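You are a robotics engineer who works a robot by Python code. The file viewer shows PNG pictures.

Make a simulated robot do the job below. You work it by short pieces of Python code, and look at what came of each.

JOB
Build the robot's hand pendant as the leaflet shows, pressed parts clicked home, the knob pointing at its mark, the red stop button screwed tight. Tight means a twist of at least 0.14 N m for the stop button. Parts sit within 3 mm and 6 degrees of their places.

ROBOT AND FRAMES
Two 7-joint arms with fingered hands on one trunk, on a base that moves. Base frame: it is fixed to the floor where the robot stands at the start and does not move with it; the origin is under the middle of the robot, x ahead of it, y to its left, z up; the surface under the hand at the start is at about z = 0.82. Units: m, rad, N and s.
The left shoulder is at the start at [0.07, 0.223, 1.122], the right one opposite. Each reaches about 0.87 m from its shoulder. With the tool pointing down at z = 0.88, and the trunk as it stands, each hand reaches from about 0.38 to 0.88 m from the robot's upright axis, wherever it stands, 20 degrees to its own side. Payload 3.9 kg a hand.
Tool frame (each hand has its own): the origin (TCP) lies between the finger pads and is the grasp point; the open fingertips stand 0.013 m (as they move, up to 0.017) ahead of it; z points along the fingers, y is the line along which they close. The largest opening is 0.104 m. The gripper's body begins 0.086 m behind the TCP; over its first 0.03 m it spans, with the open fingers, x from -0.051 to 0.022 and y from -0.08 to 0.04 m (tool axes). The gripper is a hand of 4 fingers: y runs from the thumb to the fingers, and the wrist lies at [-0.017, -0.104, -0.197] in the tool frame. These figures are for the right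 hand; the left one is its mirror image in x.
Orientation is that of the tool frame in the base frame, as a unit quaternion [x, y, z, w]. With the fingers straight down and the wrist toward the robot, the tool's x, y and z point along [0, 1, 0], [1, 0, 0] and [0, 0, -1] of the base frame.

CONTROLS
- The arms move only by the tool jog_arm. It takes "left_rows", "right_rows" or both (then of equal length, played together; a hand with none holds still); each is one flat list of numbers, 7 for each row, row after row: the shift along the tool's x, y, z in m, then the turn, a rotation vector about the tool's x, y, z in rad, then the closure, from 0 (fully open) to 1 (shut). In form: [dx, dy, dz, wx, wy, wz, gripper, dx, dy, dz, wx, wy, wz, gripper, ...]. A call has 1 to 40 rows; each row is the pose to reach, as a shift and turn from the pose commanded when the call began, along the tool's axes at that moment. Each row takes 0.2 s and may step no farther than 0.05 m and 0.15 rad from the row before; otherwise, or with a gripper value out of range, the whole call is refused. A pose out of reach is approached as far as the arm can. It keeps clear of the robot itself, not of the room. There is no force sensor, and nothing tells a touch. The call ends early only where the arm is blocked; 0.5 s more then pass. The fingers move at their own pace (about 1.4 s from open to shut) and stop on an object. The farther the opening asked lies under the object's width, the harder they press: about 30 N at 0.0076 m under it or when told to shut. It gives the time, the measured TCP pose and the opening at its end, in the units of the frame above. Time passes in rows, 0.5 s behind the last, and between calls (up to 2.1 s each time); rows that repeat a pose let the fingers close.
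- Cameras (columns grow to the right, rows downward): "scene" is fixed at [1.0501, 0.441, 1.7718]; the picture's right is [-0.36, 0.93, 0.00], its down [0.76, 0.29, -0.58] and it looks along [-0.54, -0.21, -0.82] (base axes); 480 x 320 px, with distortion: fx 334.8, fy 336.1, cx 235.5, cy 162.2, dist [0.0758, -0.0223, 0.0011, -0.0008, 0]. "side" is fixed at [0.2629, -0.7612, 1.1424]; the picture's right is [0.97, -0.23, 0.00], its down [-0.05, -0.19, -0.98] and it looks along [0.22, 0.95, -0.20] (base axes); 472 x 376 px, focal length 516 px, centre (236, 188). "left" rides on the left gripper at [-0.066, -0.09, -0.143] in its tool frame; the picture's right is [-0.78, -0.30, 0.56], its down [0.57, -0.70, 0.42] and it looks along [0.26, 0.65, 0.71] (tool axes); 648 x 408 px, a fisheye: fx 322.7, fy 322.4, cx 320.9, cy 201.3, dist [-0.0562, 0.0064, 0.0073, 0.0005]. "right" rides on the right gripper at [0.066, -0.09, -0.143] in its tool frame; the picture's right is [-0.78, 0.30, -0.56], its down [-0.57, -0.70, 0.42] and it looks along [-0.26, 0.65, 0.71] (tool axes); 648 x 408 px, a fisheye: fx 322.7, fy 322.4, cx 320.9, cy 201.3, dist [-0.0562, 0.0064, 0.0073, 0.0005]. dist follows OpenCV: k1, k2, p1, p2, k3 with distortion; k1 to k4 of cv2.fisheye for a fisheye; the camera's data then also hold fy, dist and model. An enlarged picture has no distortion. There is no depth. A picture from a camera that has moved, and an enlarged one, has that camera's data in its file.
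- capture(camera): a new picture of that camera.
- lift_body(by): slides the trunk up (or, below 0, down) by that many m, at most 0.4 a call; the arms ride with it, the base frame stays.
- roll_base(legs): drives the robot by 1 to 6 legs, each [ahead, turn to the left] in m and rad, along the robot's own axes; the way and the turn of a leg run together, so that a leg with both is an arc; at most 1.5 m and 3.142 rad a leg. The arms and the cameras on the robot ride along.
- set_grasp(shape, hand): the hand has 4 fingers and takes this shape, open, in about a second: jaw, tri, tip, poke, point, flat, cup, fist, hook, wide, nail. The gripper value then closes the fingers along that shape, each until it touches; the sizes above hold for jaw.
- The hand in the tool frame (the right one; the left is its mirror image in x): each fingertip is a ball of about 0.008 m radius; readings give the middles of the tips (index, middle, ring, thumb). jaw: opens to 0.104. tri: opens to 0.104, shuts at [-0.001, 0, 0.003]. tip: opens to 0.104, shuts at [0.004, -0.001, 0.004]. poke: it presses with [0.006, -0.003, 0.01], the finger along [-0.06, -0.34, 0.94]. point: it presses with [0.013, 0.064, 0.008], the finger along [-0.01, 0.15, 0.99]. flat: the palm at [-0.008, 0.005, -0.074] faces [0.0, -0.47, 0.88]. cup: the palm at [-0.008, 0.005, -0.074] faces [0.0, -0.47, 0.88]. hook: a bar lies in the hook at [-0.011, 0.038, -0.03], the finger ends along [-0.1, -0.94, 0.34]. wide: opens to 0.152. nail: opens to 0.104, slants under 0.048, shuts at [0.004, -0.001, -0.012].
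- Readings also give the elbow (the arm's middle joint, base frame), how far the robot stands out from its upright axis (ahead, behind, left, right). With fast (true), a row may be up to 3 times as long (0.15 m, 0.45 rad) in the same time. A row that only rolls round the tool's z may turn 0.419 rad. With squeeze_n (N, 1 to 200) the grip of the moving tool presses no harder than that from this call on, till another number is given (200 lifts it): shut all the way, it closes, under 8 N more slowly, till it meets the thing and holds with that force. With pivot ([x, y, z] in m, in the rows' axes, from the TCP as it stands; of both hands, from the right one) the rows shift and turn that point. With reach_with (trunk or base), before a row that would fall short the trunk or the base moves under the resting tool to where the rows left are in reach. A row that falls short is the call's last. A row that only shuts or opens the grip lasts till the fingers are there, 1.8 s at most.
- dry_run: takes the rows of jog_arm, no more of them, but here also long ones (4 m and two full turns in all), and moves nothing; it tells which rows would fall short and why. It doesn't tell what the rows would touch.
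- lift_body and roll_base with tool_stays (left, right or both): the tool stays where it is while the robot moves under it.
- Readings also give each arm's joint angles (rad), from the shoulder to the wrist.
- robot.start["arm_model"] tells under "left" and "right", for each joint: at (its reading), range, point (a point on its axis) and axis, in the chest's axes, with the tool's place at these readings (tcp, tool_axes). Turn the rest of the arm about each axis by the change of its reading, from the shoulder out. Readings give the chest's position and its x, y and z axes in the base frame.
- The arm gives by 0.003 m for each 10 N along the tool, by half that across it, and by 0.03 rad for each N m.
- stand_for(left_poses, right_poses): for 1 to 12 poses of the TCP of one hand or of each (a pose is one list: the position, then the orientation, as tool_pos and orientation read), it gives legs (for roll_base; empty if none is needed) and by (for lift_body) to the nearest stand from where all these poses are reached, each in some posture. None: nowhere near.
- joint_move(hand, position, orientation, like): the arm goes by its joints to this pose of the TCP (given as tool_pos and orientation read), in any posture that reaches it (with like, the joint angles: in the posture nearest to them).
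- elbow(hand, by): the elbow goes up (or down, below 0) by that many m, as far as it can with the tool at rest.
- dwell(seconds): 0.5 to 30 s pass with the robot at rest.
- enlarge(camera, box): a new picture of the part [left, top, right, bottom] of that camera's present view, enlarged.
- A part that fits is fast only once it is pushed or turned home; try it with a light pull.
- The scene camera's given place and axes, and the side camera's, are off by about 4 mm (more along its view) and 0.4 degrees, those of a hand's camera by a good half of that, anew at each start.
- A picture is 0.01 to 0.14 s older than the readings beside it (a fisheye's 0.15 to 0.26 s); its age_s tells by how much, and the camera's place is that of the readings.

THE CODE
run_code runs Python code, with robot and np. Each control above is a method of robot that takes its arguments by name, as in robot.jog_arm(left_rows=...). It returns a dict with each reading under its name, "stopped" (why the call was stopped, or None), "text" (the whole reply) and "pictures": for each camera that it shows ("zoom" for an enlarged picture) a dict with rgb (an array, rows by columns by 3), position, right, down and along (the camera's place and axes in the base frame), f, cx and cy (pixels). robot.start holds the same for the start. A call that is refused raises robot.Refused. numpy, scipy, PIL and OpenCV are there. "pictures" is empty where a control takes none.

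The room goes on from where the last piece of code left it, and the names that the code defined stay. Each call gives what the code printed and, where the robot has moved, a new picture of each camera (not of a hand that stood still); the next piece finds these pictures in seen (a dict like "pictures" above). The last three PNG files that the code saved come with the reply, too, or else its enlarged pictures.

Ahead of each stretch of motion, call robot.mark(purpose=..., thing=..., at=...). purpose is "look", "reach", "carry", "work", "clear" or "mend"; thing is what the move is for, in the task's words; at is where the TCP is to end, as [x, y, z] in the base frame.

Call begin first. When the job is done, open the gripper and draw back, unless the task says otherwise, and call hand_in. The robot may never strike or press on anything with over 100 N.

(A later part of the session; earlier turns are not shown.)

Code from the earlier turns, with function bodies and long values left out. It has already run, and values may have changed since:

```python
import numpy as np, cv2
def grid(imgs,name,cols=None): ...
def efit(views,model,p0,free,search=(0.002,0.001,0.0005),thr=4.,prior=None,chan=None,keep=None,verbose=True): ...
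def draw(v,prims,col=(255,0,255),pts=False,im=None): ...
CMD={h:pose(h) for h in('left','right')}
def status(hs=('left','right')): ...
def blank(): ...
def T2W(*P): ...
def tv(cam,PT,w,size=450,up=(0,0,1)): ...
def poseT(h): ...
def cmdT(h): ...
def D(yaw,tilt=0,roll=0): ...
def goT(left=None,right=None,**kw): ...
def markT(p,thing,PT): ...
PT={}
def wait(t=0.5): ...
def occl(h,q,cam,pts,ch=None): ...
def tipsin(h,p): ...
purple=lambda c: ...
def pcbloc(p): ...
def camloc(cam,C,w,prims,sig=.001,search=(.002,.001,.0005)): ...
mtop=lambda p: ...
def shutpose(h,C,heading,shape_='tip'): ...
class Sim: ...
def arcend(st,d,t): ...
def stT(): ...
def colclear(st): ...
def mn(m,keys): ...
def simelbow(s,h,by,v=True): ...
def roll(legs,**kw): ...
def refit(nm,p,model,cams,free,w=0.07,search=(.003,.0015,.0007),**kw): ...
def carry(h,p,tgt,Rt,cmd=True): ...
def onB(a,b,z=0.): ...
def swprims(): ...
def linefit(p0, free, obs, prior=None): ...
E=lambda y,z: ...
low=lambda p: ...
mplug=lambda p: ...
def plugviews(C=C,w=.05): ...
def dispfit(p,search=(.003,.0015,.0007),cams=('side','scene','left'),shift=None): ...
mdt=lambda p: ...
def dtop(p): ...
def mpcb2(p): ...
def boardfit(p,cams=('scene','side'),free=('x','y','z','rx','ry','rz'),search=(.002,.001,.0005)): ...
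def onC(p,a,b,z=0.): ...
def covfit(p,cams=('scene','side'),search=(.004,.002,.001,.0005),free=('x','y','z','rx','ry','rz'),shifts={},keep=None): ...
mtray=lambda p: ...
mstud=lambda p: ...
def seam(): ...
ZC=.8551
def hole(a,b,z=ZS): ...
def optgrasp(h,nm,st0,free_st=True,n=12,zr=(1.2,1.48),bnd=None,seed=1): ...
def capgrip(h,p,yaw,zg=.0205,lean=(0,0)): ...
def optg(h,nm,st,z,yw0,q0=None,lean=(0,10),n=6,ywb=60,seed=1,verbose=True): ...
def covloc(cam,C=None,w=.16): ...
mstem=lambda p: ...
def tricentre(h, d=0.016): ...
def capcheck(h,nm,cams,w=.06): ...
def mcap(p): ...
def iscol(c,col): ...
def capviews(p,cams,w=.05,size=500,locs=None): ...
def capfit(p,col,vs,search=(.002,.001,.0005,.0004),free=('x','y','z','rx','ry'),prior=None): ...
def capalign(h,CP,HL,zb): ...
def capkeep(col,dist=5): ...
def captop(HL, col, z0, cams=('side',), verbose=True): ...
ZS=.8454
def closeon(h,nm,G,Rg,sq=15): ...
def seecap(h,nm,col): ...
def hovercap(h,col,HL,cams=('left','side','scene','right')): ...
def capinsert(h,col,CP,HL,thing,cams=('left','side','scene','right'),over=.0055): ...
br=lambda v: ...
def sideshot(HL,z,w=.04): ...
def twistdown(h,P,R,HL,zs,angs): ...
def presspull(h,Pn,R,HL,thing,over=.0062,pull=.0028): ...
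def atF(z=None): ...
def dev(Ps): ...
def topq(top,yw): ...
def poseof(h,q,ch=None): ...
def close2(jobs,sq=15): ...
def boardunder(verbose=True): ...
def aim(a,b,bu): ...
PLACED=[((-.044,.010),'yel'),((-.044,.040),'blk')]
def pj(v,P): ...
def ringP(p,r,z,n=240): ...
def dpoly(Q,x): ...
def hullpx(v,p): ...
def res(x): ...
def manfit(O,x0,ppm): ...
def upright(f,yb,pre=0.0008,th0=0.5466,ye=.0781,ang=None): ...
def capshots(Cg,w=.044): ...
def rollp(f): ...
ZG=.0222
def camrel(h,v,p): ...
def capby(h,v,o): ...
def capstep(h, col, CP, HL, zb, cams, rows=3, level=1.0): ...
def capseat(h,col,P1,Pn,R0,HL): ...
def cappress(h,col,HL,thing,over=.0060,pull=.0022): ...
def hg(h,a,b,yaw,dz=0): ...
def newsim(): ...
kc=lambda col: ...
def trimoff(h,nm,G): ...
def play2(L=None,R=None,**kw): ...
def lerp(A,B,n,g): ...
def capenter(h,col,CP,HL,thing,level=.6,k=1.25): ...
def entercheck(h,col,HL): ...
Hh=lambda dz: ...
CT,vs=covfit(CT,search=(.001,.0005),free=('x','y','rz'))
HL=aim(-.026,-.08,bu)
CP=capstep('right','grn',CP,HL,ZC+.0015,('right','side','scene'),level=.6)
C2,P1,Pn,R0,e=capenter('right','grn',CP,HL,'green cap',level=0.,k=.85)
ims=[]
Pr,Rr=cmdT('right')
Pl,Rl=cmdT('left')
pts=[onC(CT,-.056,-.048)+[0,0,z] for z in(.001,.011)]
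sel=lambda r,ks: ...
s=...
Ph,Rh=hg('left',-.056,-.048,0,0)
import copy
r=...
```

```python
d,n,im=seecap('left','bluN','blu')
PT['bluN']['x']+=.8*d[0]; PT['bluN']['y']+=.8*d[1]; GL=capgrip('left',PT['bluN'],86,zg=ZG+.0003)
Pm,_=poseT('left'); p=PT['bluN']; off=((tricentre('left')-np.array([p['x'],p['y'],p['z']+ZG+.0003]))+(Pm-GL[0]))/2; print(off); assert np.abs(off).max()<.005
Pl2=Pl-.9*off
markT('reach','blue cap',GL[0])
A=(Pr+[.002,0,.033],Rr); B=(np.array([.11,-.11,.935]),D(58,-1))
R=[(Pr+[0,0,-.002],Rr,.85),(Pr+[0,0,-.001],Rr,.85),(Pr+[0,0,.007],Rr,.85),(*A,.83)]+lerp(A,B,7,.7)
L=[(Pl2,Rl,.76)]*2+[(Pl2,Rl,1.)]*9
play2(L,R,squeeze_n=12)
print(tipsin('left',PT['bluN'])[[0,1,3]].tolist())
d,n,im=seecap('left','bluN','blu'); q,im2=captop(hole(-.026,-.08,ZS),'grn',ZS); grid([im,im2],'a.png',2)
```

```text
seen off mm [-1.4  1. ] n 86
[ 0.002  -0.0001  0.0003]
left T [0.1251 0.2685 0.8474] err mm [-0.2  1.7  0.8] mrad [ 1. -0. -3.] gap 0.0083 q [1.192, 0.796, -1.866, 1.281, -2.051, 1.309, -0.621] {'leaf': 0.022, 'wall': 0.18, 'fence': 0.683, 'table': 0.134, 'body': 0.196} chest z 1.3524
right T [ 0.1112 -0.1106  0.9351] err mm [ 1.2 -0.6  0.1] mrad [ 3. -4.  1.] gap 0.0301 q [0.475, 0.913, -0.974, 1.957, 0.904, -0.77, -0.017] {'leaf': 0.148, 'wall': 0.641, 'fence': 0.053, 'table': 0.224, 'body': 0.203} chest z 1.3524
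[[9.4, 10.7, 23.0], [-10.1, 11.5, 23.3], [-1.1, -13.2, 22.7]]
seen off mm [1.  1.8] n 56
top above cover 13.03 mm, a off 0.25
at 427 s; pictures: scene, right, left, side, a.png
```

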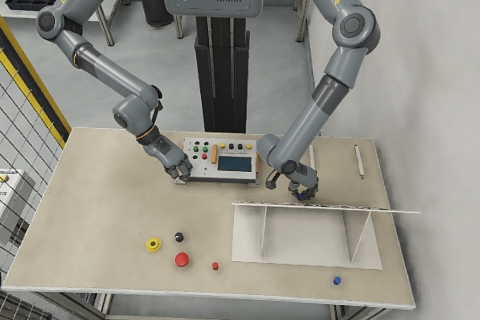

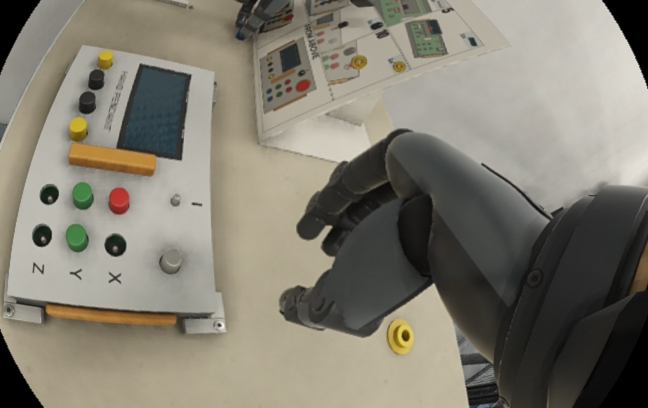

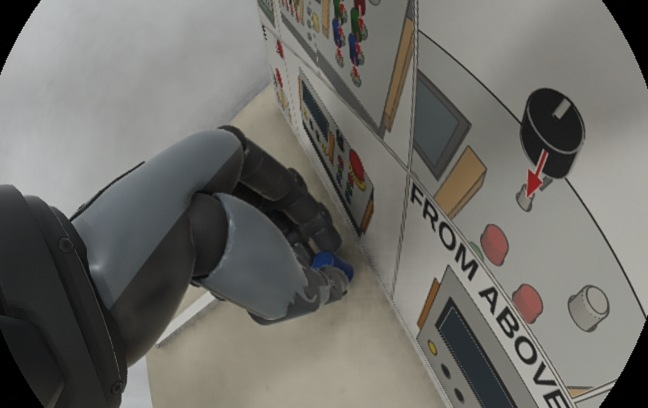

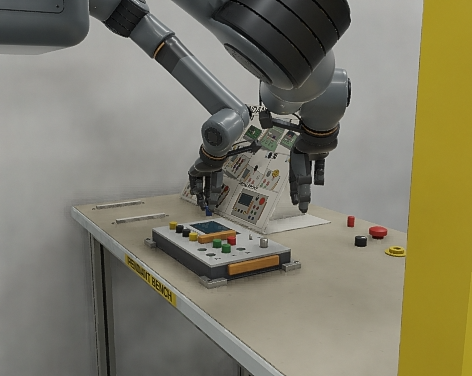

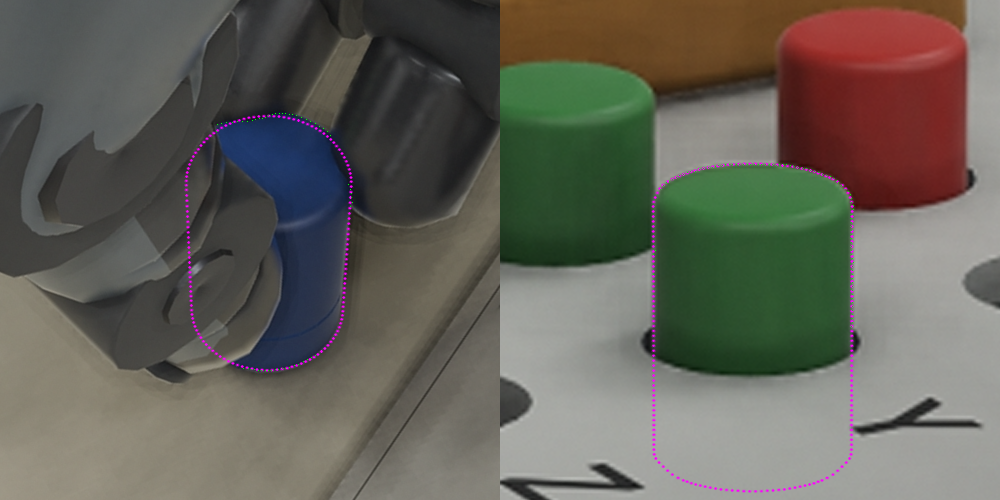

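```python
Pl,Rl=cmdT('left')
Hh=lambda dz: hg('left',-.056,-.048,0,ZC-ZS+dz)
markT('carry','blue cap',Hh(.004)[0])
goT(left=[(Pl+[-.001,0,.012],Rl,1.,.008),(Pl+[-.012,-.004,.045],Rl,1.,.018),(Pl+[-.045,-.025,.085],Rl,1.,.03),(np.array([0,.12,.95]),D(48,-1),1.,.04),(Hh(.045)[0]+[0,.015,0],Hh(0)[1],1.,.03),(Hh(.02)[0],Hh(0)[1],1.,.016),(*Hh(.004),1.,.007)],squeeze_n=11)
wait()
CT,vs=covfit(CT,search=(.001,.0005),free=('x','y','rz'))
bu=boardunder(); HL=aim(-.056,-.048,bu)
CP=hovercap('left','blu',HL,('left','side','scene','right'))
```

```text
left T [-0.0572 -0.048   0.8852] err mm [0.7 0.2 0.4] mrad [-5. -6.  2.] gap 0.0083 q [1.431, 0.264, -1.998, 1.922, -2.59, 1.391, -0.789] {'leaf': 0.195, 'wall': 0.331, 'fence': 0.433, 'table': 0.173, 'body': 0.061} chest z 1.3525
{'x': -0.0, 'y': 0.001, 'rz': -0.0022} ['scene n=793 med=0.15', 'scene n=914 med=0.13', 'side n=777 med=0.19', 'side n=812 med=0.19']
board vs cover mm [-0.28 -0.66] mrad 3.4 [[0.3, -0.1], [-0.2, -0.7], [-0.3, -0.8], [-0.5, -0.8], [-0.5, -0.8], [-0.2, -0.7], [-0.2, -0.8], [-0.2, -0.8]]
stem off hole mm [-0.12 -0.85]
{'x': -0.0007, 'y': -0.0013, 'z': -0.0001} ['left n=535 med=0.66']
shift [0.65 1.33 0.07] tool [ 1.33  0.65 -0.06]
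{'x': 0.0005, 'y': -0.0007, 'z': 0.001} ['right n=805 med=0.12']
shift [-0.46  0.73 -0.98] tool [0.77 0.36 0.99]
{'x': -0.0546, 'y': -0.0476, 'z': 0.8596, 'rx': -0.0374, 'ry': 0.0295} ['left n=43 med=0.21', 'side n=101 med=0.07', 'scene n=3 med=0.20', 'right n=69 med=0.04']
to hole mm [ 1.6 -0.2  4.5] TCP over bottom 25.8
at 432 s; pictures: scene, left, side, a.png
```

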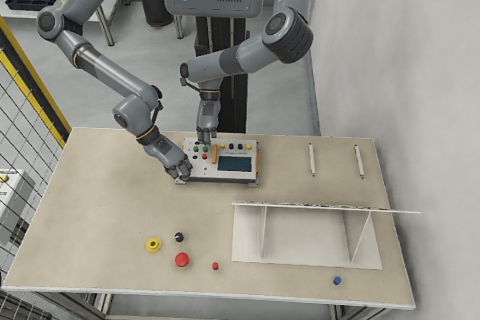

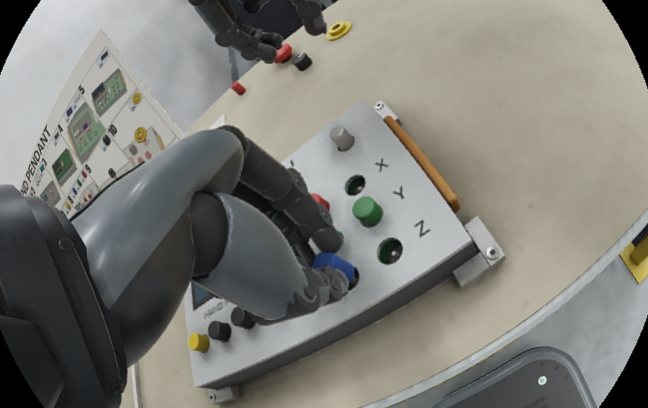

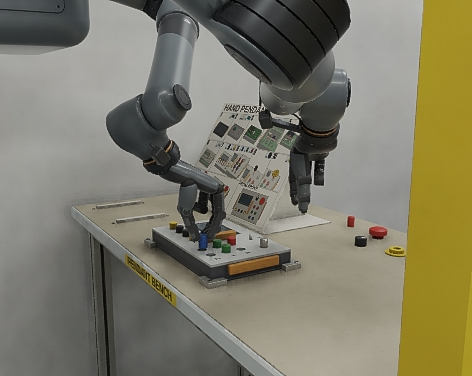

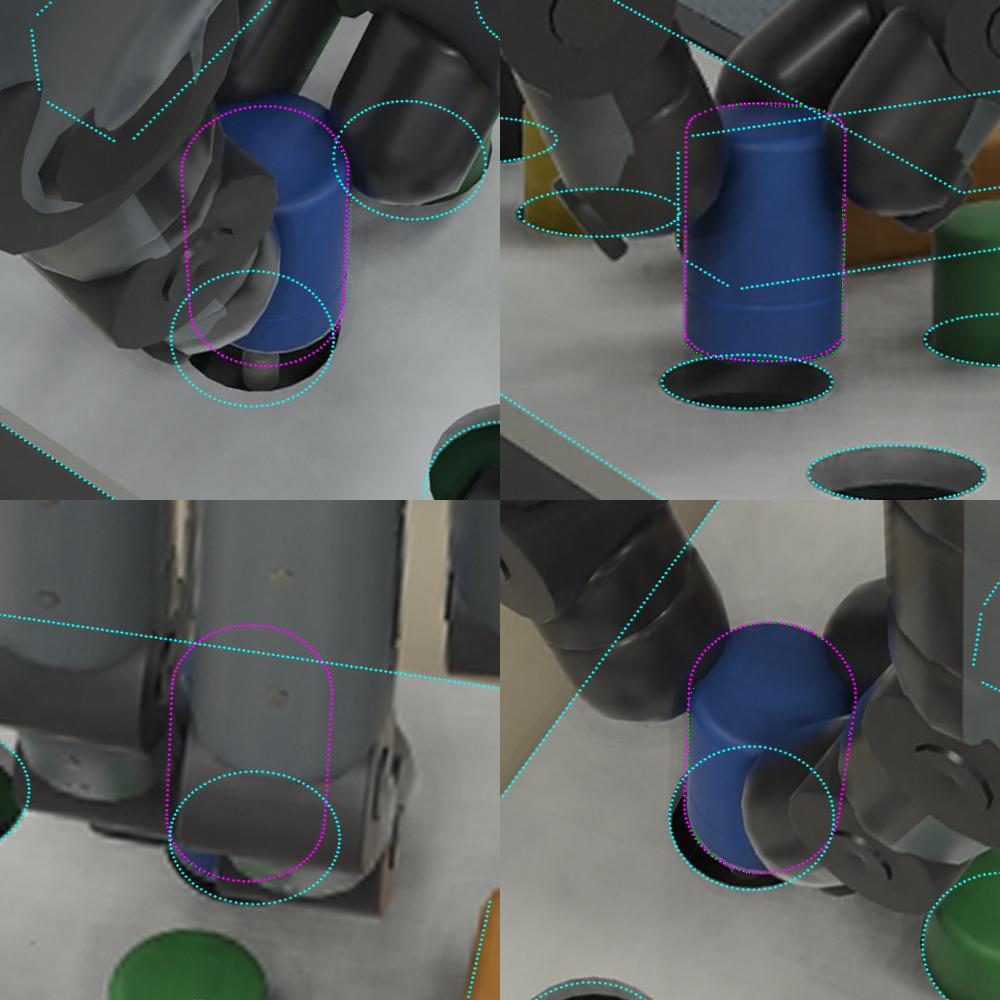

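```python
markT('carry','blue cap',np.array([HL['x'],HL['y'],.882]))
CP=capfit(CP,'blu',capviews(CP,('side','scene','right')),search=(.001,.0004),prior=dict(rx=.04,ry=.04))
CP=capstep('left','blu',CP,HL,ZC+.0015,('side','scene','right'),level=.6)
```

```text
{'x': 0.0004, 'y': -0.0007, 'z': 0.001} ['right n=809 med=0.12']
shift [-0.45  0.72 -0.97] tool [0.76 0.35 0.98]
{'x': -0.0546, 'y': -0.0476, 'z': 0.8596, 'rx': -0.0388, 'ry': 0.0335} ['side n=100 med=0.06', 'scene n=1 med=0.47', 'right n=68 med=0.04']
{'x': 0.0004, 'y': -0.0007, 'z': 0.0009} ['right n=798 med=0.12']
shift [-0.45  0.69 -0.94] tool [0.74 0.33 0.95]
{'x': -0.0562, 'y': -0.048, 'z': 0.8563, 'rx': -0.0245, 'ry': 0.0071} ['side n=95 med=0.06', 'scene n=10 med=0.42', 'right n=47 med=0.02']
to hole mm [-0.  -0.7  1.2]
left T [-0.0579 -0.0481  0.8826] err mm [2.  0.4 0.9] mrad [-2.  1. -1.] gap 0.0083 q [1.424, 0.234, -2.002, 1.901, -2.585, 1.422, -0.794] {'leaf': 0.196, 'wall': 0.331, 'fence': 0.428, 'table': 0.17, 'body': 0.061} chest z 1.3525
at 434 s; pictures: scene, left, side, a.png
```

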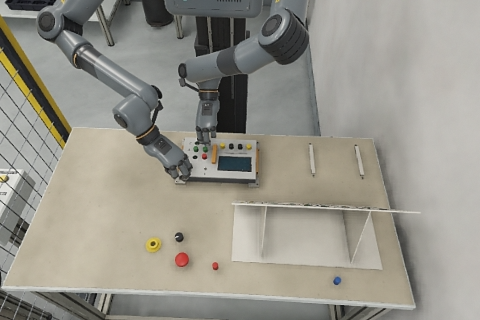

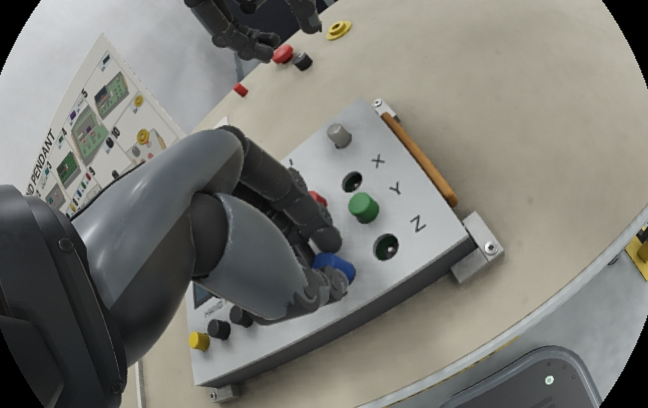

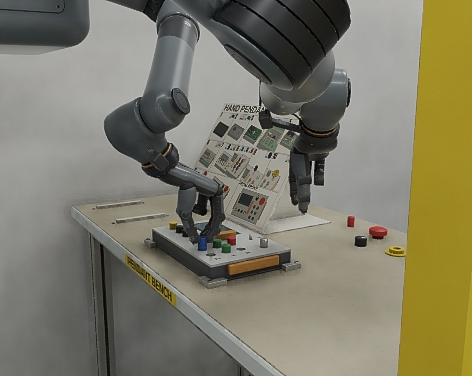

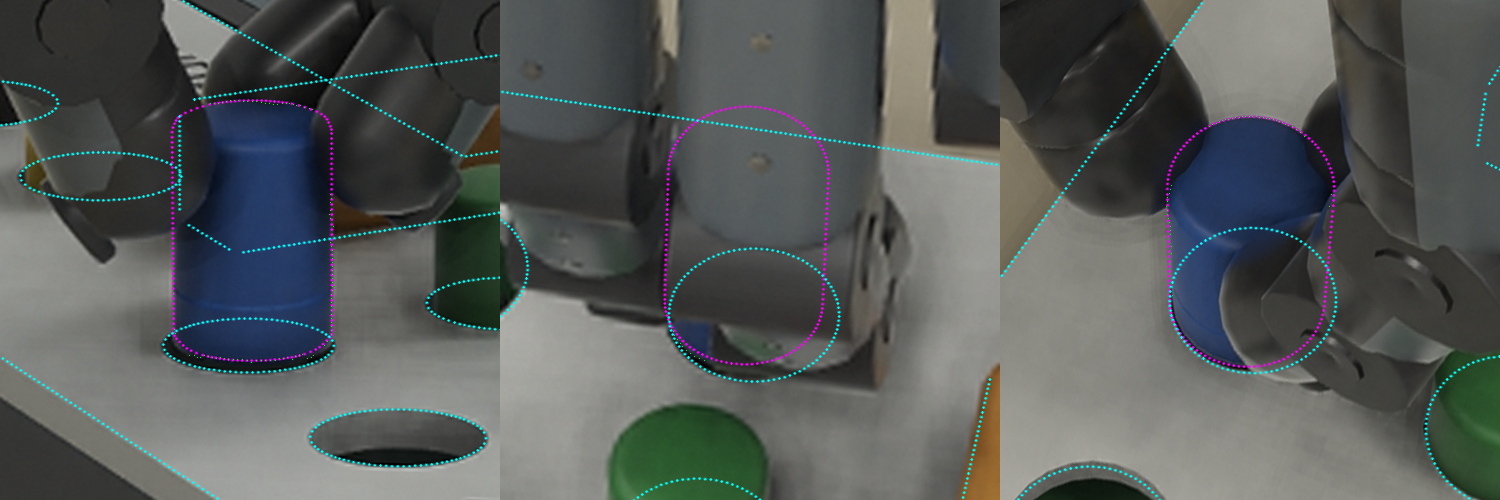

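```python
C2,P1,Pn,R0,e=capenter('left','blu',CP,HL,'blue cap',level=0.,k=1.3)
if C2['z']<ZC-.0010 and e[2]<1.8 and abs(C2['ry'])<.07:
    q,im=capseat('left','blu',P1,Pn,R0,HL); grid([im,sideshot(HL,ZS)],'b.png',2)
print(Pn)
```

```text
{'x': -0.0571, 'z': 0.8536, 'ry': -0.0023} ['side n=59 med=0.04']
to hole mm [-1.  -1.5] err [ 0.3 -0.2  0. ]
left T [-0.0604 -0.0474  0.8706] err mm [-0.6  0.2  1.3] mrad [-4. -3. -7.] gap 0.0079 q [1.408, 0.216, -2.025, 1.876, -2.608, 1.408, -0.784] {'leaf': 0.192, 'wall': 0.331, 'fence': 0.43, 'table': 0.159, 'body': 0.068} chest z 1.3526
tips [12.3 12.2 11.7]
top above cover 14.51 mm, a off -0.36
[-0.0599 -0.0476  0.8708]
at 436 s; pictures: scene, left, side, a.png, b.png
```

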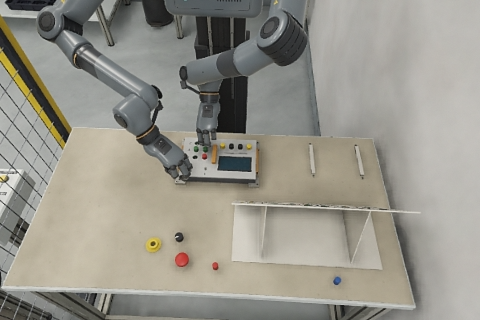

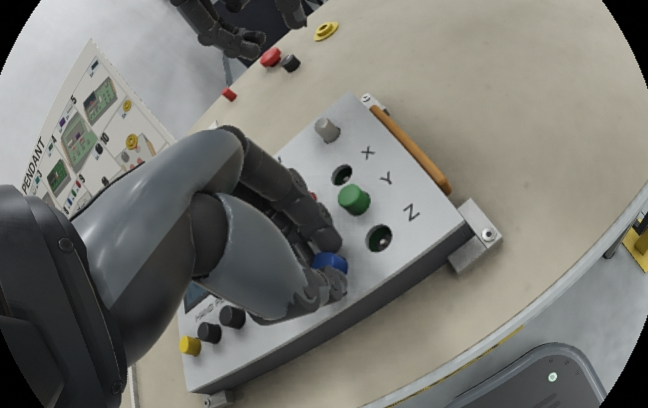

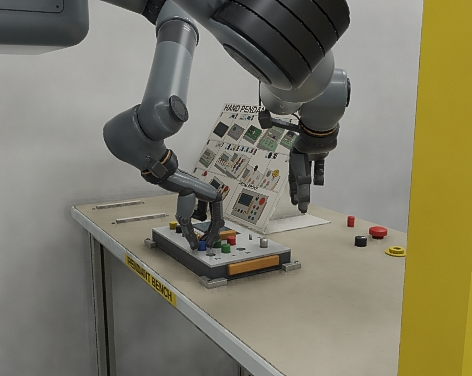

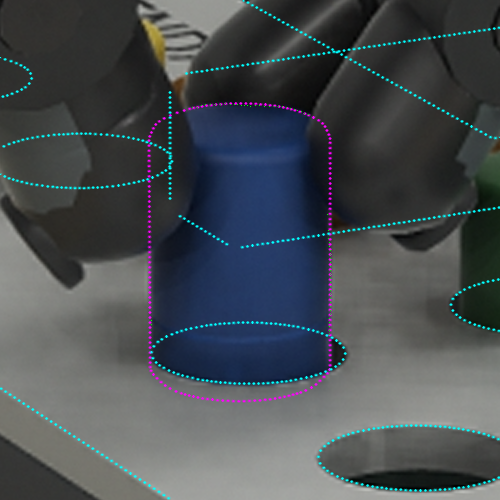

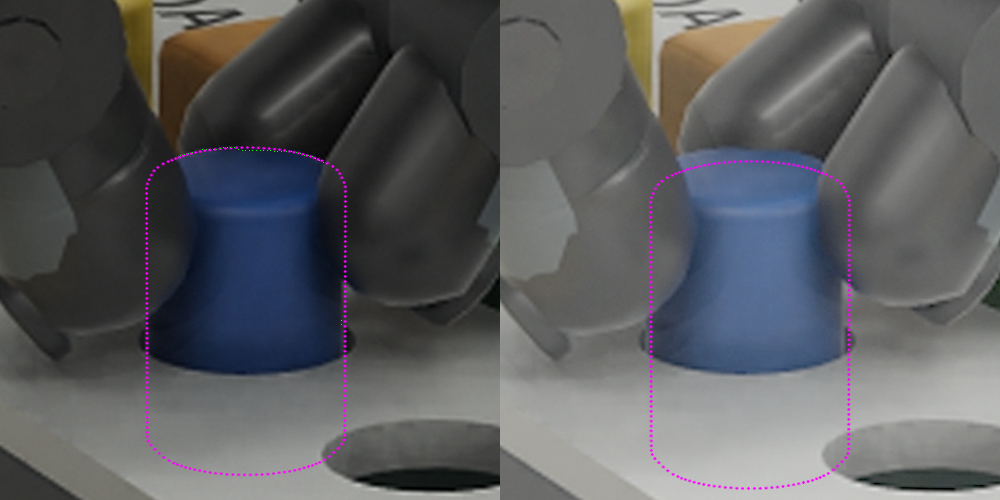

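```python
P0,R0=cmdT('left'); CMD['left']=(T2W(P0+[.0005,0,0]),CMD['left'][1]) if False else CMD['left']
grid(cappress('left','blu',HL,'blue cap',over=.0065,pull=.0025),'a.png',2)
```

```text
left T [-0.0594 -0.0473  0.8686] err mm [0.5 0.3 5. ] mrad [-3. -4. -4.] gap 0.0085 q [1.405, 0.213, -2.025, 1.866, -2.604, 1.407, -0.785] {'leaf': 0.19, 'wall': 0.33, 'fence': 0.43, 'table': 0.156, 'body': 0.07} chest z 1.3513
top above cover 13.44 mm, a off -0.45
tips [10.9 11.1  9.7]
left T [-0.0581 -0.0479  0.8703] err mm [ 1.8 -0.3 -0.8] mrad [ 2. -4. -2.] gap 0.0071 q [1.408, 0.215, -2.025, 1.873, -2.597, 1.412, -0.785] {'leaf': 0.19, 'wall': 0.33, 'fence': 0.431, 'table': 0.158, 'body': 0.068} chest z 1.3523
top above cover 13.70 mm, a off -0.33
hand rose 1.7 mm tips [12.  11.8 11.4]
at 438 s; pictures: scene, side, a.png
```

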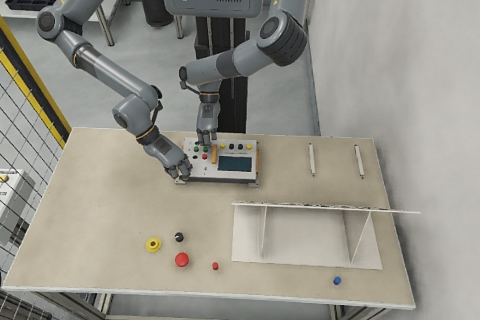

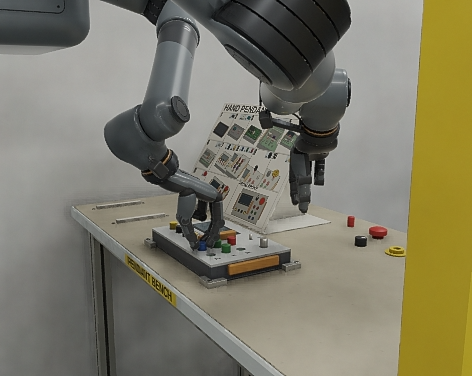

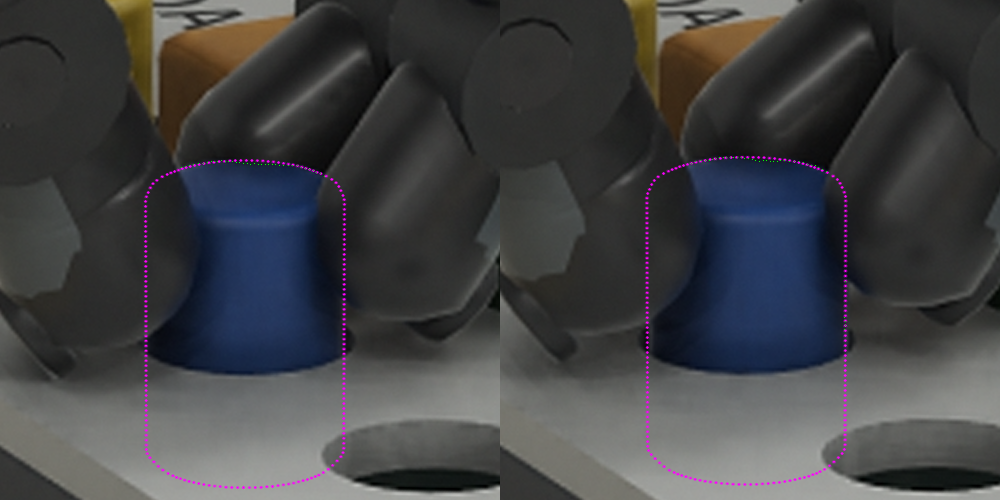

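```python
PLACED.append(((-.056,-.048),'blu'))
Pl,Rl=cmdT('left')
s=Sim()
r=s.jog('left',[(Pl+[0,0,.04],Rl),(np.array([0,.15,1.02]),D(55,-1)),(np.array([.14,.34,1.16]),D(100,-1))],True); print(sel(r,('l.lim','l.leaf','l.wall','l.body','arms')))
r=s.roll(.256,0,True); S0=s
res_=[]
for yaw in(88,92,96,100,105):
  for lean in((0,0),(0,3),(3,0),(-3,0),(3,3),(-3,3)):
    s2=copy.deepcopy(S0); G,Rg=capgrip('left',PT['bluF'],yaw,zg=ZG,lean=lean)
    r=s2.jog('left',[(np.array([.425,.345,1.08]),D((100+yaw)/2,-1)),(np.array([.42,.35,.95]),Rg),(G+[.012,0,.045],Rg),(G+[0,0,.025],Rg),(G,Rg)],False)
    res_.append((r['l.leaf'],yaw,lean,np.round(s2.q['left'],2).tolist()))
for x in sorted(res_,reverse=True)[:14]: print(x)
blank()
```

```text
jog left q=[1.72, 1.36, -1.82, 1.63, -1.74, 1.74, -0.85] elb=[-0.13  0.41  1.46] {'l.body': 0.042, 'r.fence': 0.053}
{'l.lim': 0.27, 'l.leaf': 0.158, 'l.wall': 0.098, 'l.body': 0.042, 'arms': 0.098}
roll [-0.131 -0.023 -0.01 ] L[0.4  0.34 1.16] R[ 0.37 -0.11  0.93] {'l.leaf': 0.069, 'r.fence': 0.051, 'col': 0.048}
(0.024, 88, (-3, 3), [1.2, 0.88, -1.95, 1.2, -1.99, 1.24, -0.74])
(0.023, 88, (0, 3), [1.2, 0.91, -1.94, 1.21, -1.97, 1.2, -0.78])
(0.022, 92, (-3, 3), [1.19, 0.86, -1.94, 1.16, -1.95, 1.26, -0.73])
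(0.022, 88, (3, 3), [1.19, 0.94, -1.93, 1.22, -1.94, 1.16, -0.81])
(0.021, 96, (-3, 3), [1.18, 0.84, -1.93, 1.12, -1.91, 1.29, -0.71])
(0.021, 92, (0, 3), [1.19, 0.89, -1.93, 1.18, -1.92, 1.22, -0.76])
(0.02, 105, (-3, 3), [1.17, 0.81, -1.91, 1.02, -1.81, 1.34, -0.68])
(0.02, 100, (-3, 3), [1.18, 0.83, -1.93, 1.07, -1.86, 1.31, -0.7])
(0.02, 96, (0, 3), [1.18, 0.88, -1.92, 1.14, -1.88, 1.24, -0.74])
(0.02, 92, (3, 3), [1.18, 0.93, -1.92, 1.19, -1.9, 1.18, -0.79])
(0.02, 92, (-3, 0), [1.2, 0.88, -1.95, 1.21, -1.99, 1.24, -0.65])
(0.019, 105, (-3, 0), [1.17, 0.83, -1.92, 1.07, -1.85, 1.32, -0.6])
(0.019, 100, (0, 3), [1.17, 0.87, -1.91, 1.1, -1.84, 1.27, -0.72])
(0.019, 96, (-3, 0), [1.19, 0.86, -1.94, 1.17, -1.95, 1.27, -0.64])
at 438 s; pictures: a.png
```

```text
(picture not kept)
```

```python
markT('clear','blue cap',np.array([.14,.34,1.16]))
A=(Pl+[0,.003,.035],Rl); B=(np.array([0,.15,1.02]),D(55,-1)); Cc=(np.array([.14,.34,1.16]),D(100,-1))
L=[(Pl+[0,0,-.0015],Rl,.87),(Pl+[0,0,-.0005],Rl,.87),(Pl+[0,0,.008],Rl,.87),(*A,.85)]+lerp(A,B,8,.7)+lerp(B,Cc,7,.7)
play2(L,None)
q,im=captop(hole(-.056,-.048,ZS),'blu',ZS); grid([im],'a.png')
s=Sim(); r=s.roll(.256,0,True); print(r); print(stT())
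```

```text
left T [0.1405 0.3404 1.16  ] err mm [ 0.5  0.4 -0. ] mrad [-5. -2. -1.] gap 0.0312 q [1.693, 1.37, -1.78, 1.639, -1.754, 1.747, -0.85] {'leaf': 0.16, 'wall': 0.096, 'fence': 0.714, 'table': 0.447, 'body': 0.225} chest z 1.355
top above cover 13.54 mm, a off 0.15
roll [-0.131 -0.023 -0.01 ] L[0.39 0.34 1.16] R[ 0.37 -0.11  0.93] {'l.leaf': 0.069, 'r.fence': 0.051, 'col': 0.048}
{'l.leaf': 0.069, 'l.wall': 0.097, 'l.fence': 0.707, 'l.table': 0.447, 'l.body': 0.225, 'l.lim': 0.26, 'r.leaf': 0.116, 'r.wall': 0.64, 'r.fence': 0.051, 'r.table': 0.223, 'r.body': 0.202, 'r.lim': 0.56, 'arms': 0.329, 'col': 0.048}
(np.float64(-0.38705891239654594), np.float64(-0.02080863711107822), np.float64(-0.010237793473586387))
at 443 s; pictures: scene, left, side, a.png
```

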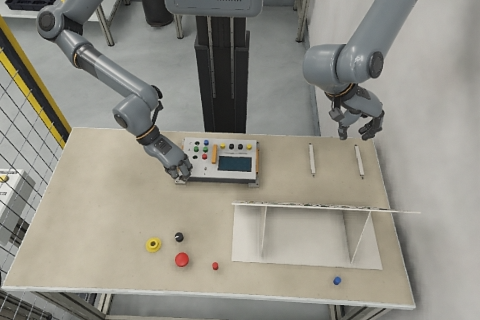

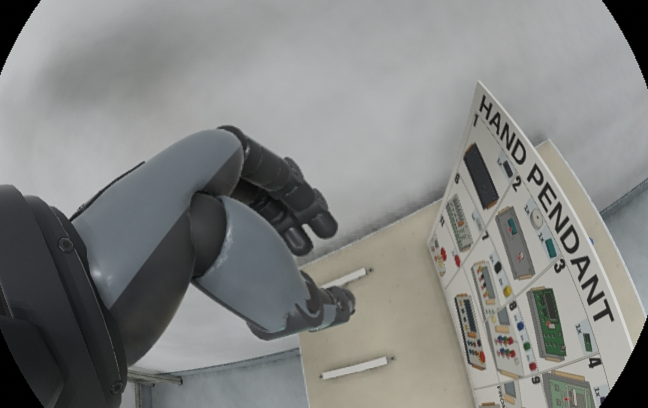

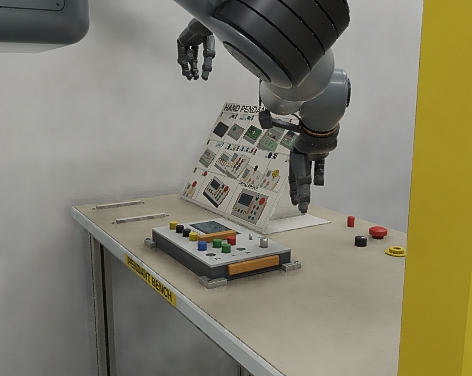

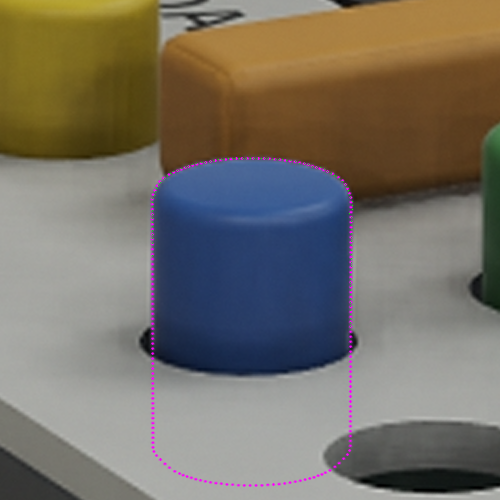

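```python
def allcaps():
    bu=boardunder(); ims=[]
    for (a,b),col in PLACED:
        H=hole(a,b,ZS); H['x']+=bu[0]-b*bu[2]; H['y']+=bu[1]+a*bu[2]
        v=tv('side',(H['x'],H['y'],ZC+.009),.026,375)
        try: q=efit([v],mcap,dict(H,rx=0,ry=0),['x','z'],search=(.001,.0004),keep=capkeep(col),thr=2.5,prior=dict(x=.001),verbose=False); t='%.2f'%((q['z']+.023-ZC)*1e3)
        except Exception as ex: t='-'
        print((a,b),col,t,end='; '); ims.append(draw(v,mcap(dict(H,rx=0,ry=0)),im=br(v)))
    grid(ims,'a.png',4 if len(ims)<=8 else 5)
allcaps()
```

```text
board vs cover mm [0.52 0.59] mrad 1.9 [[1.0, 1.2], [0.6, 0.5], [0.5, 0.4], [0.5, 0.5], [0.5, 0.5], [0.5, 0.5], [0.5, 0.6], [0.5, 0.5], [0.5, 0.5], [0.4, 0.5]]
(-0.044, 0.01) yel 13.32; (-0.044, 0.04) blk 13.27; (-0.044, 0.07) blk 13.26; (-0.044, 0.1) yel 13.27; (0.004, -0.048) red 13.30; (-0.026, -0.048) grn 13.33; (-0.026, -0.08) grn 13.29; (-0.056, -0.048) blu 13.37;
at 443 s; pictures: a.png
```

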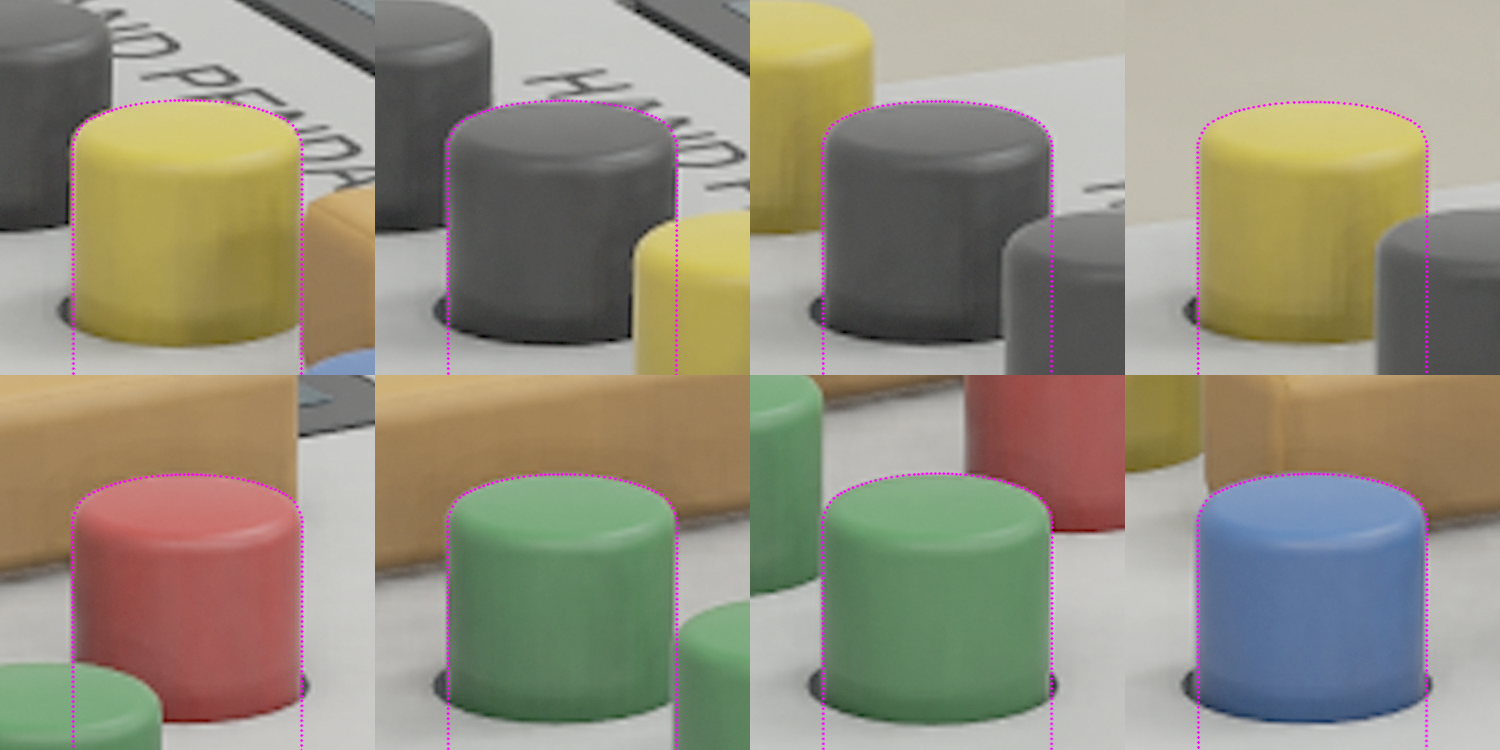

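```python
markT('reach','blue cap',np.array([.395,.34,1.16]))
roll([[.256,0]]); status()
S0=Sim()
G,Rg=capgrip('left',PT['bluF'],92,zg=ZG,lean=(0,2.5)); GL=(G,Rg)
s2=copy.deepcopy(S0)
r=s2.jog('left',[(np.array([.425,.345,1.08]),D(96,-1)),(np.array([.42,.35,.95]),Rg)],True); print(r['l.leaf'])
r=s2.jog('left',[(G+[.012,0,.045],Rg),(G+[0,0,.025],Rg),(G,Rg)],True); print(r['l.leaf'])
GR=capgrip('right',PT['redF'],65,zg=ZG); G,Rg=GR
r=s2.jog('right',[(G+[-.003,-.02,.06],Rg),(G+[0,0,.025],Rg),(G,Rg)],True); print(r)
blank()
```

```text
stand [-0.127 -0.021 -0.019] col 0.043
left T [0.3985 0.3368 1.1629] err mm [0. 0. 0.] mrad [0. 0. 0.] gap 0.0312 q [1.693, 1.37, -1.78, 1.641, -1.756, 1.747, -0.848] {'leaf': 0.106, 'wall': 0.099, 'fence': 0.707, 'table': 0.448, 'body': 0.225} chest z 1.3547
right T [ 0.371  -0.1144  0.9361] err mm [0. 0. 0.] mrad [0. 0. 0.] gap 0.0301 q [0.471, 0.908, -0.977, 1.951, 0.899, -0.766, -0.017] {'leaf': 0.164, 'wall': 0.643, 'fence': 0.051, 'table': 0.224, 'body': 0.202} chest z 1.3547
jog left q=[1.35, 1.05, -1.87, 1.32, -1.89, 1.37, -0.85] elb=[0.19 0.38 1.37] {'l.leaf': 0.067, 'r.fence': 0.052, 'col': 0.043}
0.067
jog left q=[1.17, 0.92, -1.91, 1.21, -1.96, 1.23, -0.73] elb=[0.2  0.36 1.31] {'l.leaf': 0.021, 'r.fence': 0.052, 'col': 0.043}
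0.021
jog right q=[0.55, 0.49, -1.17, 1.58, 0.73, -0.69, -0.04] elb=[ 0.11 -0.35  1.14] {'l.leaf': 0.021, 'r.fence': 0.065, 'col': 0.043}
{'l.leaf': 0.021, 'l.wall': 0.152, 'l.fence': 0.712, 'l.table': 0.134, 'l.body': 0.208, 'l.lim': 0.66, 'r.leaf': 0.074, 'r.wall': 0.511, 'r.fence': 0.065, 'r.table': 0.137, 'r.body': 0.131, 'r.lim': 0.58, 'arms': 0.149, 'col': 0.043, 'err': 9}
at 445 s; pictures: scene, right, left, side, a.png
```

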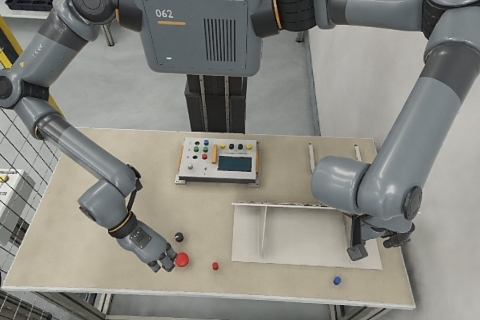

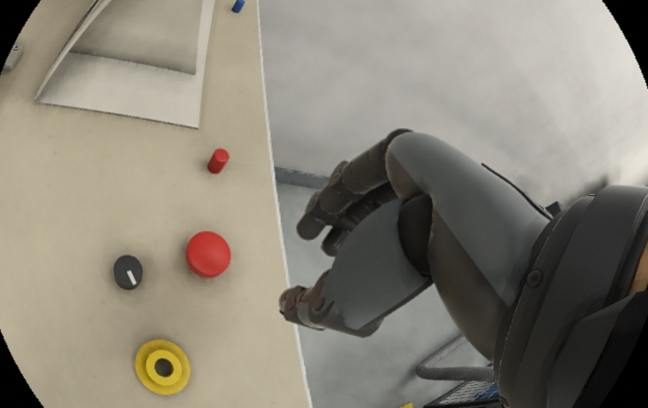

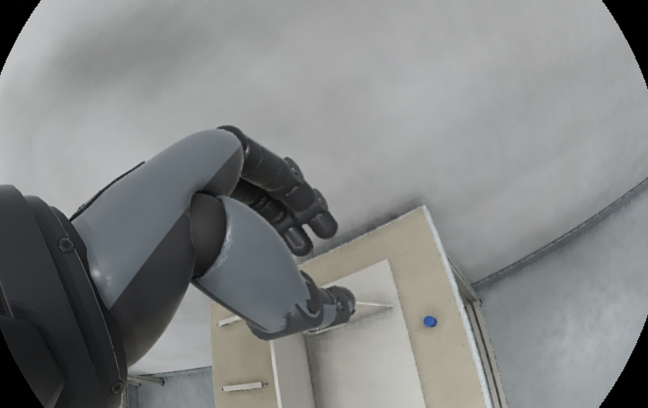

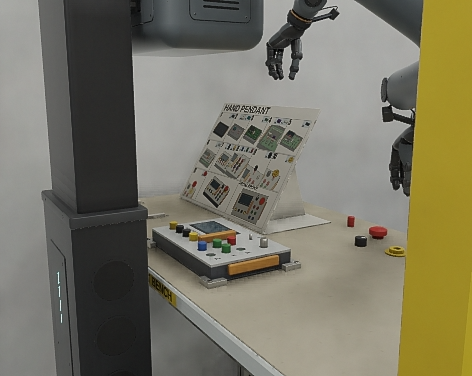

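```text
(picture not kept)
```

```python
wait()
V={}
for nm,w in(('knob',.045),('stop',.06),('collar',.065)):
    p=PT[nm]; V[nm]=[tv(c,(p['x'],p['y'],p['z']+.01),w,500) for c in('right','side','scene')]
grid([br(v) if not v.get('bad') else np.zeros((500,500,3),np.uint8) for nm in V for v in V[nm]],'a.png',3)
print({nm:PT[nm] for nm in V})
```

```text
{'knob': {'x': np.float64(0.2759678407464621), 'y': np.float64(-0.09556402991917602), 'z': np.float64(0.8206554630292098), 'r': np.float64(0.011898727126884154), 'h': np.float64(0.017172825001491098), 'b': 0.0005, 'rz': np.float64(0.0)}, 'stop': {'x': np.float64(0.34355727932731406), 'y': np.float64(-0.07717858090544465), 'z': np.float64(0.821), 'r': np.float64(0.018764219966418735), 'z0': np.float64(0.0074374217378601675), 'z1': np.float64(0.018942810419916863), 'rz': np.float64(0.0)}, 'collar': {'x': np.float64(0.29920236545091855), 'y': np.float64(-0.16771150861507636), 'z': np.float64(0.8207631297621353), 'R': np.float64(0.021967004444694595), 'h0': np.float64(0.002948951041861632), 'r': np.float64(0.013954358422196392), 'ri': np.float64(0.007445123341994277), 'h': np.float64(0.010239722999883778), 'rz': np.float64(0.0)}}
at 445 s; pictures: scene, side, a.png
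```

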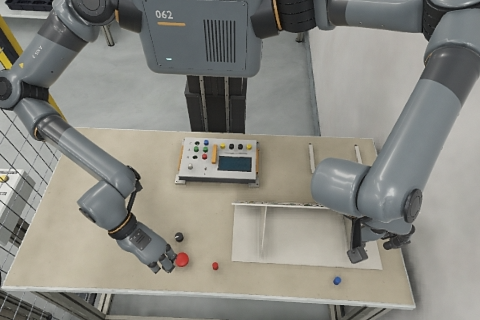

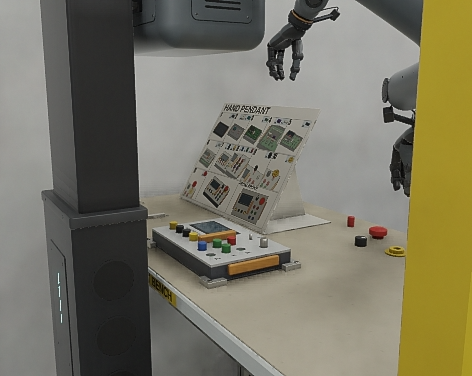

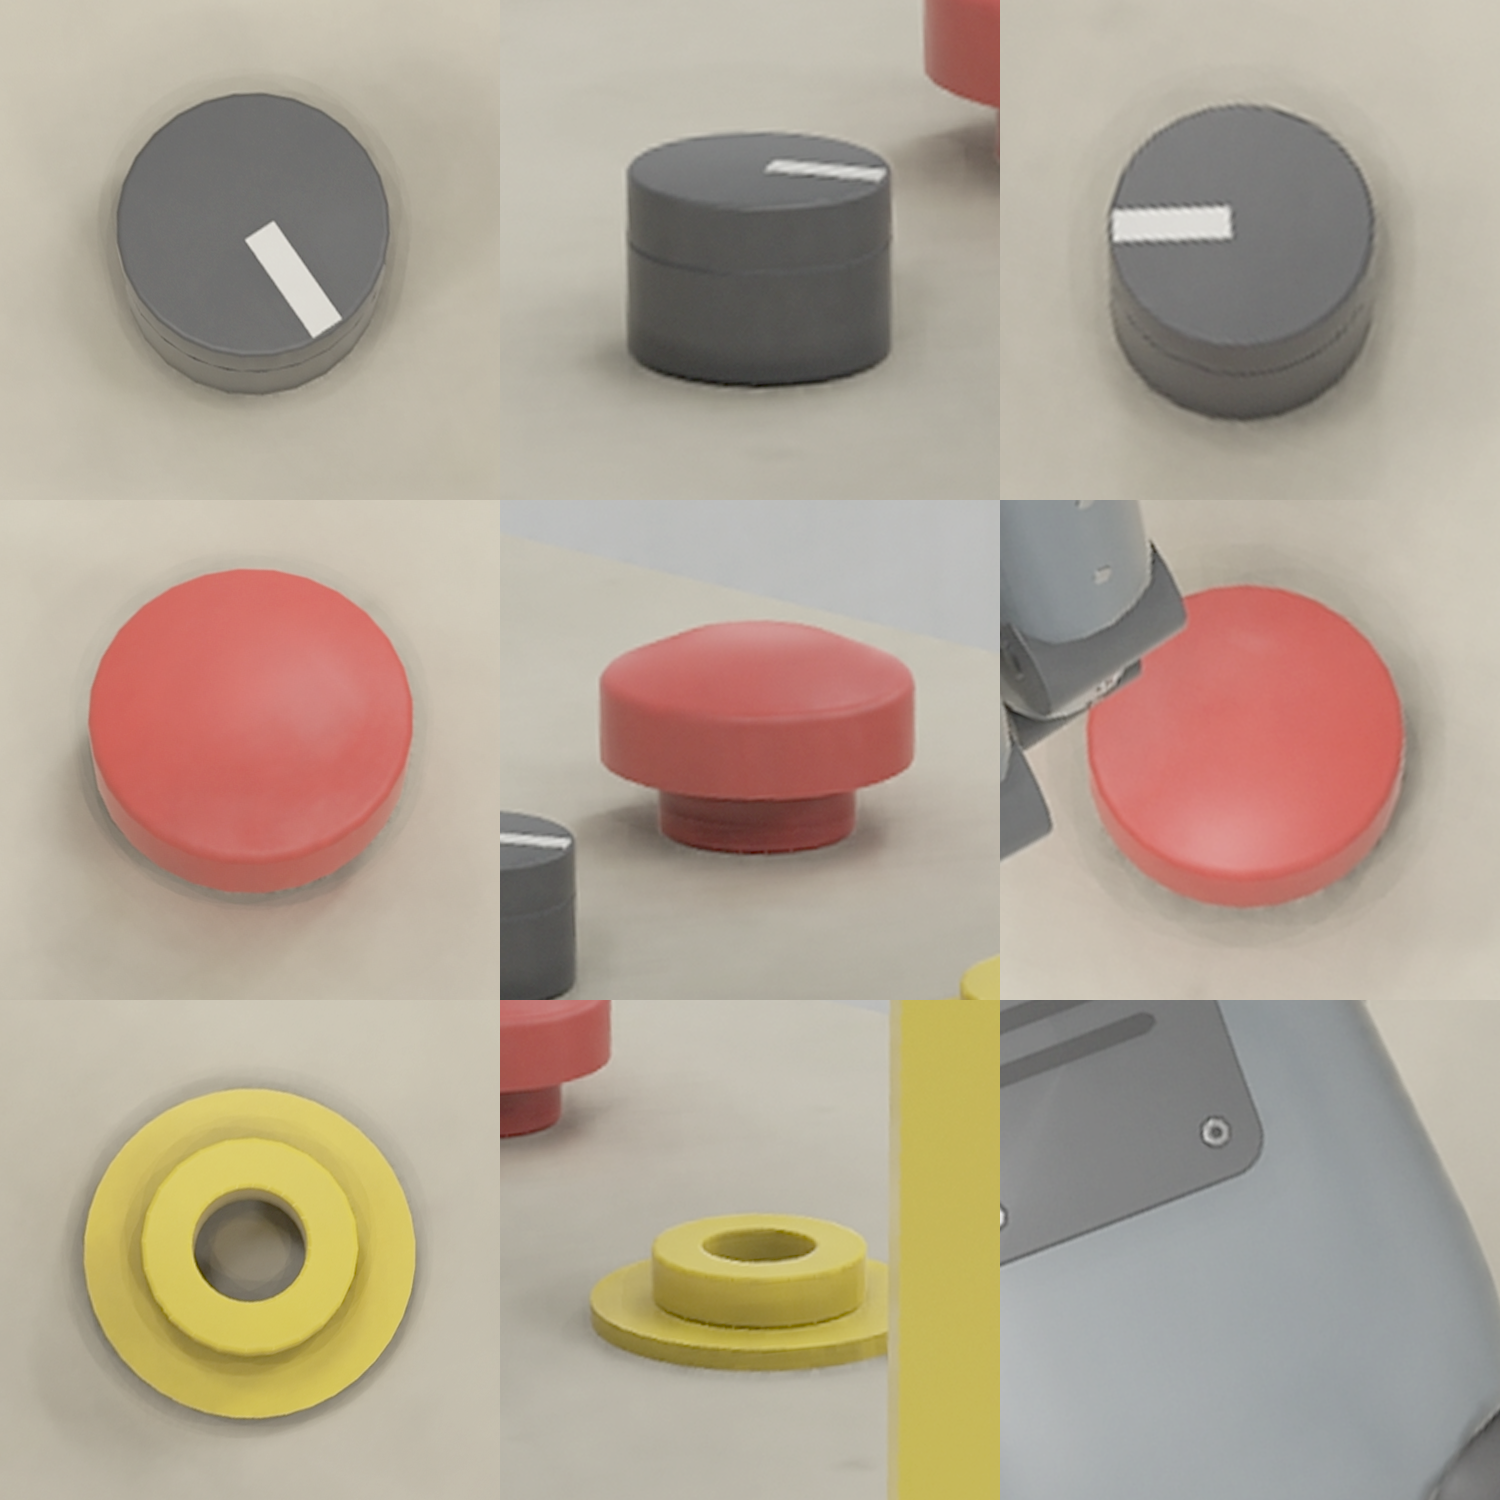

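```python
def bp(v,px,z):
    d=np.array(v['along'])+np.array(v['right'])*(px[0]-v['cx'])/v['f']+np.array(v['down'])*(px[1]-v['cy'])/v['f']; o=np.array(v['position']); return o+d*(z-o[2])/d[2]
for v,p0,p1 in((V['knob'][0],(259.5,230),(328,329)),(V['knob'][2],(231,222),(113,226)),(V['knob'][1],(269,166),(383,176))):
    a_,b_=bp(v,p0,.838),bp(v,p1,.838); print(np.round(a_,4),np.round(b_,4),np.degrees(np.arctan2(*(b_-a_)[[1,0]])))
G,Rg=GL; Gr,Rgr=GR
markT('reach','blue cap',G)
goT(left=[(np.array([.425,.345,1.08]),D(96,-1),.7,.03),(np.array([.42,.35,.95]),Rg,.7,.028),(G+[.02,0,.065],Rg,.7,.018)],
    right=[(Gr+[-.003,-.02,.06],Rgr,.7,.03),(Gr+[0,0,.025],Rgr,.7,.016),(Gr+[0,0,.006],Rgr,.7,.009),(Gr,Rgr,.7,.004)])
s2=Sim(); r=s2.jog('left',[(G+[.012,0,.045],Rg),(G+[0,0,.025],Rg),(G,Rg)],True); print(r['l.leaf'])
d,n,im=seecap('right','redF','red'); d2,n2,im2=seecap('left','bluF','blu')
grid([br(tv('scene',(.36,.35,.96),.36,750)),br(tv('side',(.34,.35,1.0),.4,750))],'b.png',2); grid([im,im2],'a.png',2)
```

```text
[ 0.2768 -0.0957  0.838 ] [ 0.2817 -0.1052  0.838 ] -62.82994491018722
[ 0.2773 -0.0968  0.838 ] [ 0.2821 -0.1062  0.838 ] -62.43164109155907
[ 0.2785 -0.0955  0.838 ] [ 0.2834 -0.105   0.838 ] -62.318515624978524
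left T [0.4026 0.349  0.9098] err mm [ 1.7  0.4 -2. ] mrad [5. 1. 3.] gap 0.0312 q [1.29, 1.014, -1.897, 1.309, -1.915, 1.318, -0.789] {'leaf': 0.05, 'wall': 0.141, 'fence': 0.709, 'table': 0.196, 'body': 0.215} chest z 1.3512
right T [0.3571 0.0174 0.8447] err mm [ 1.1  0.7 -2.2] mrad [-1.  8.  3.] gap 0.0301 q [0.546, 0.492, -1.166, 1.583, 0.735, -0.705, -0.042] {'leaf': 0.075, 'wall': 0.512, 'fence': 0.155, 'table': 0.135, 'body': 0.131} chest z 1.3512
jog left q=[1.18, 0.93, -1.91, 1.22, -1.95, 1.23, -0.73] elb=[0.2  0.36 1.31] {'l.leaf': 0.021, 'col': 0.043}
0.021
seen off mm [-1.   0.1] n 118
seen off mm [-3.   0.2] n 55
at 448 s; pictures: scene, right, left, side, b.png, a.png
```

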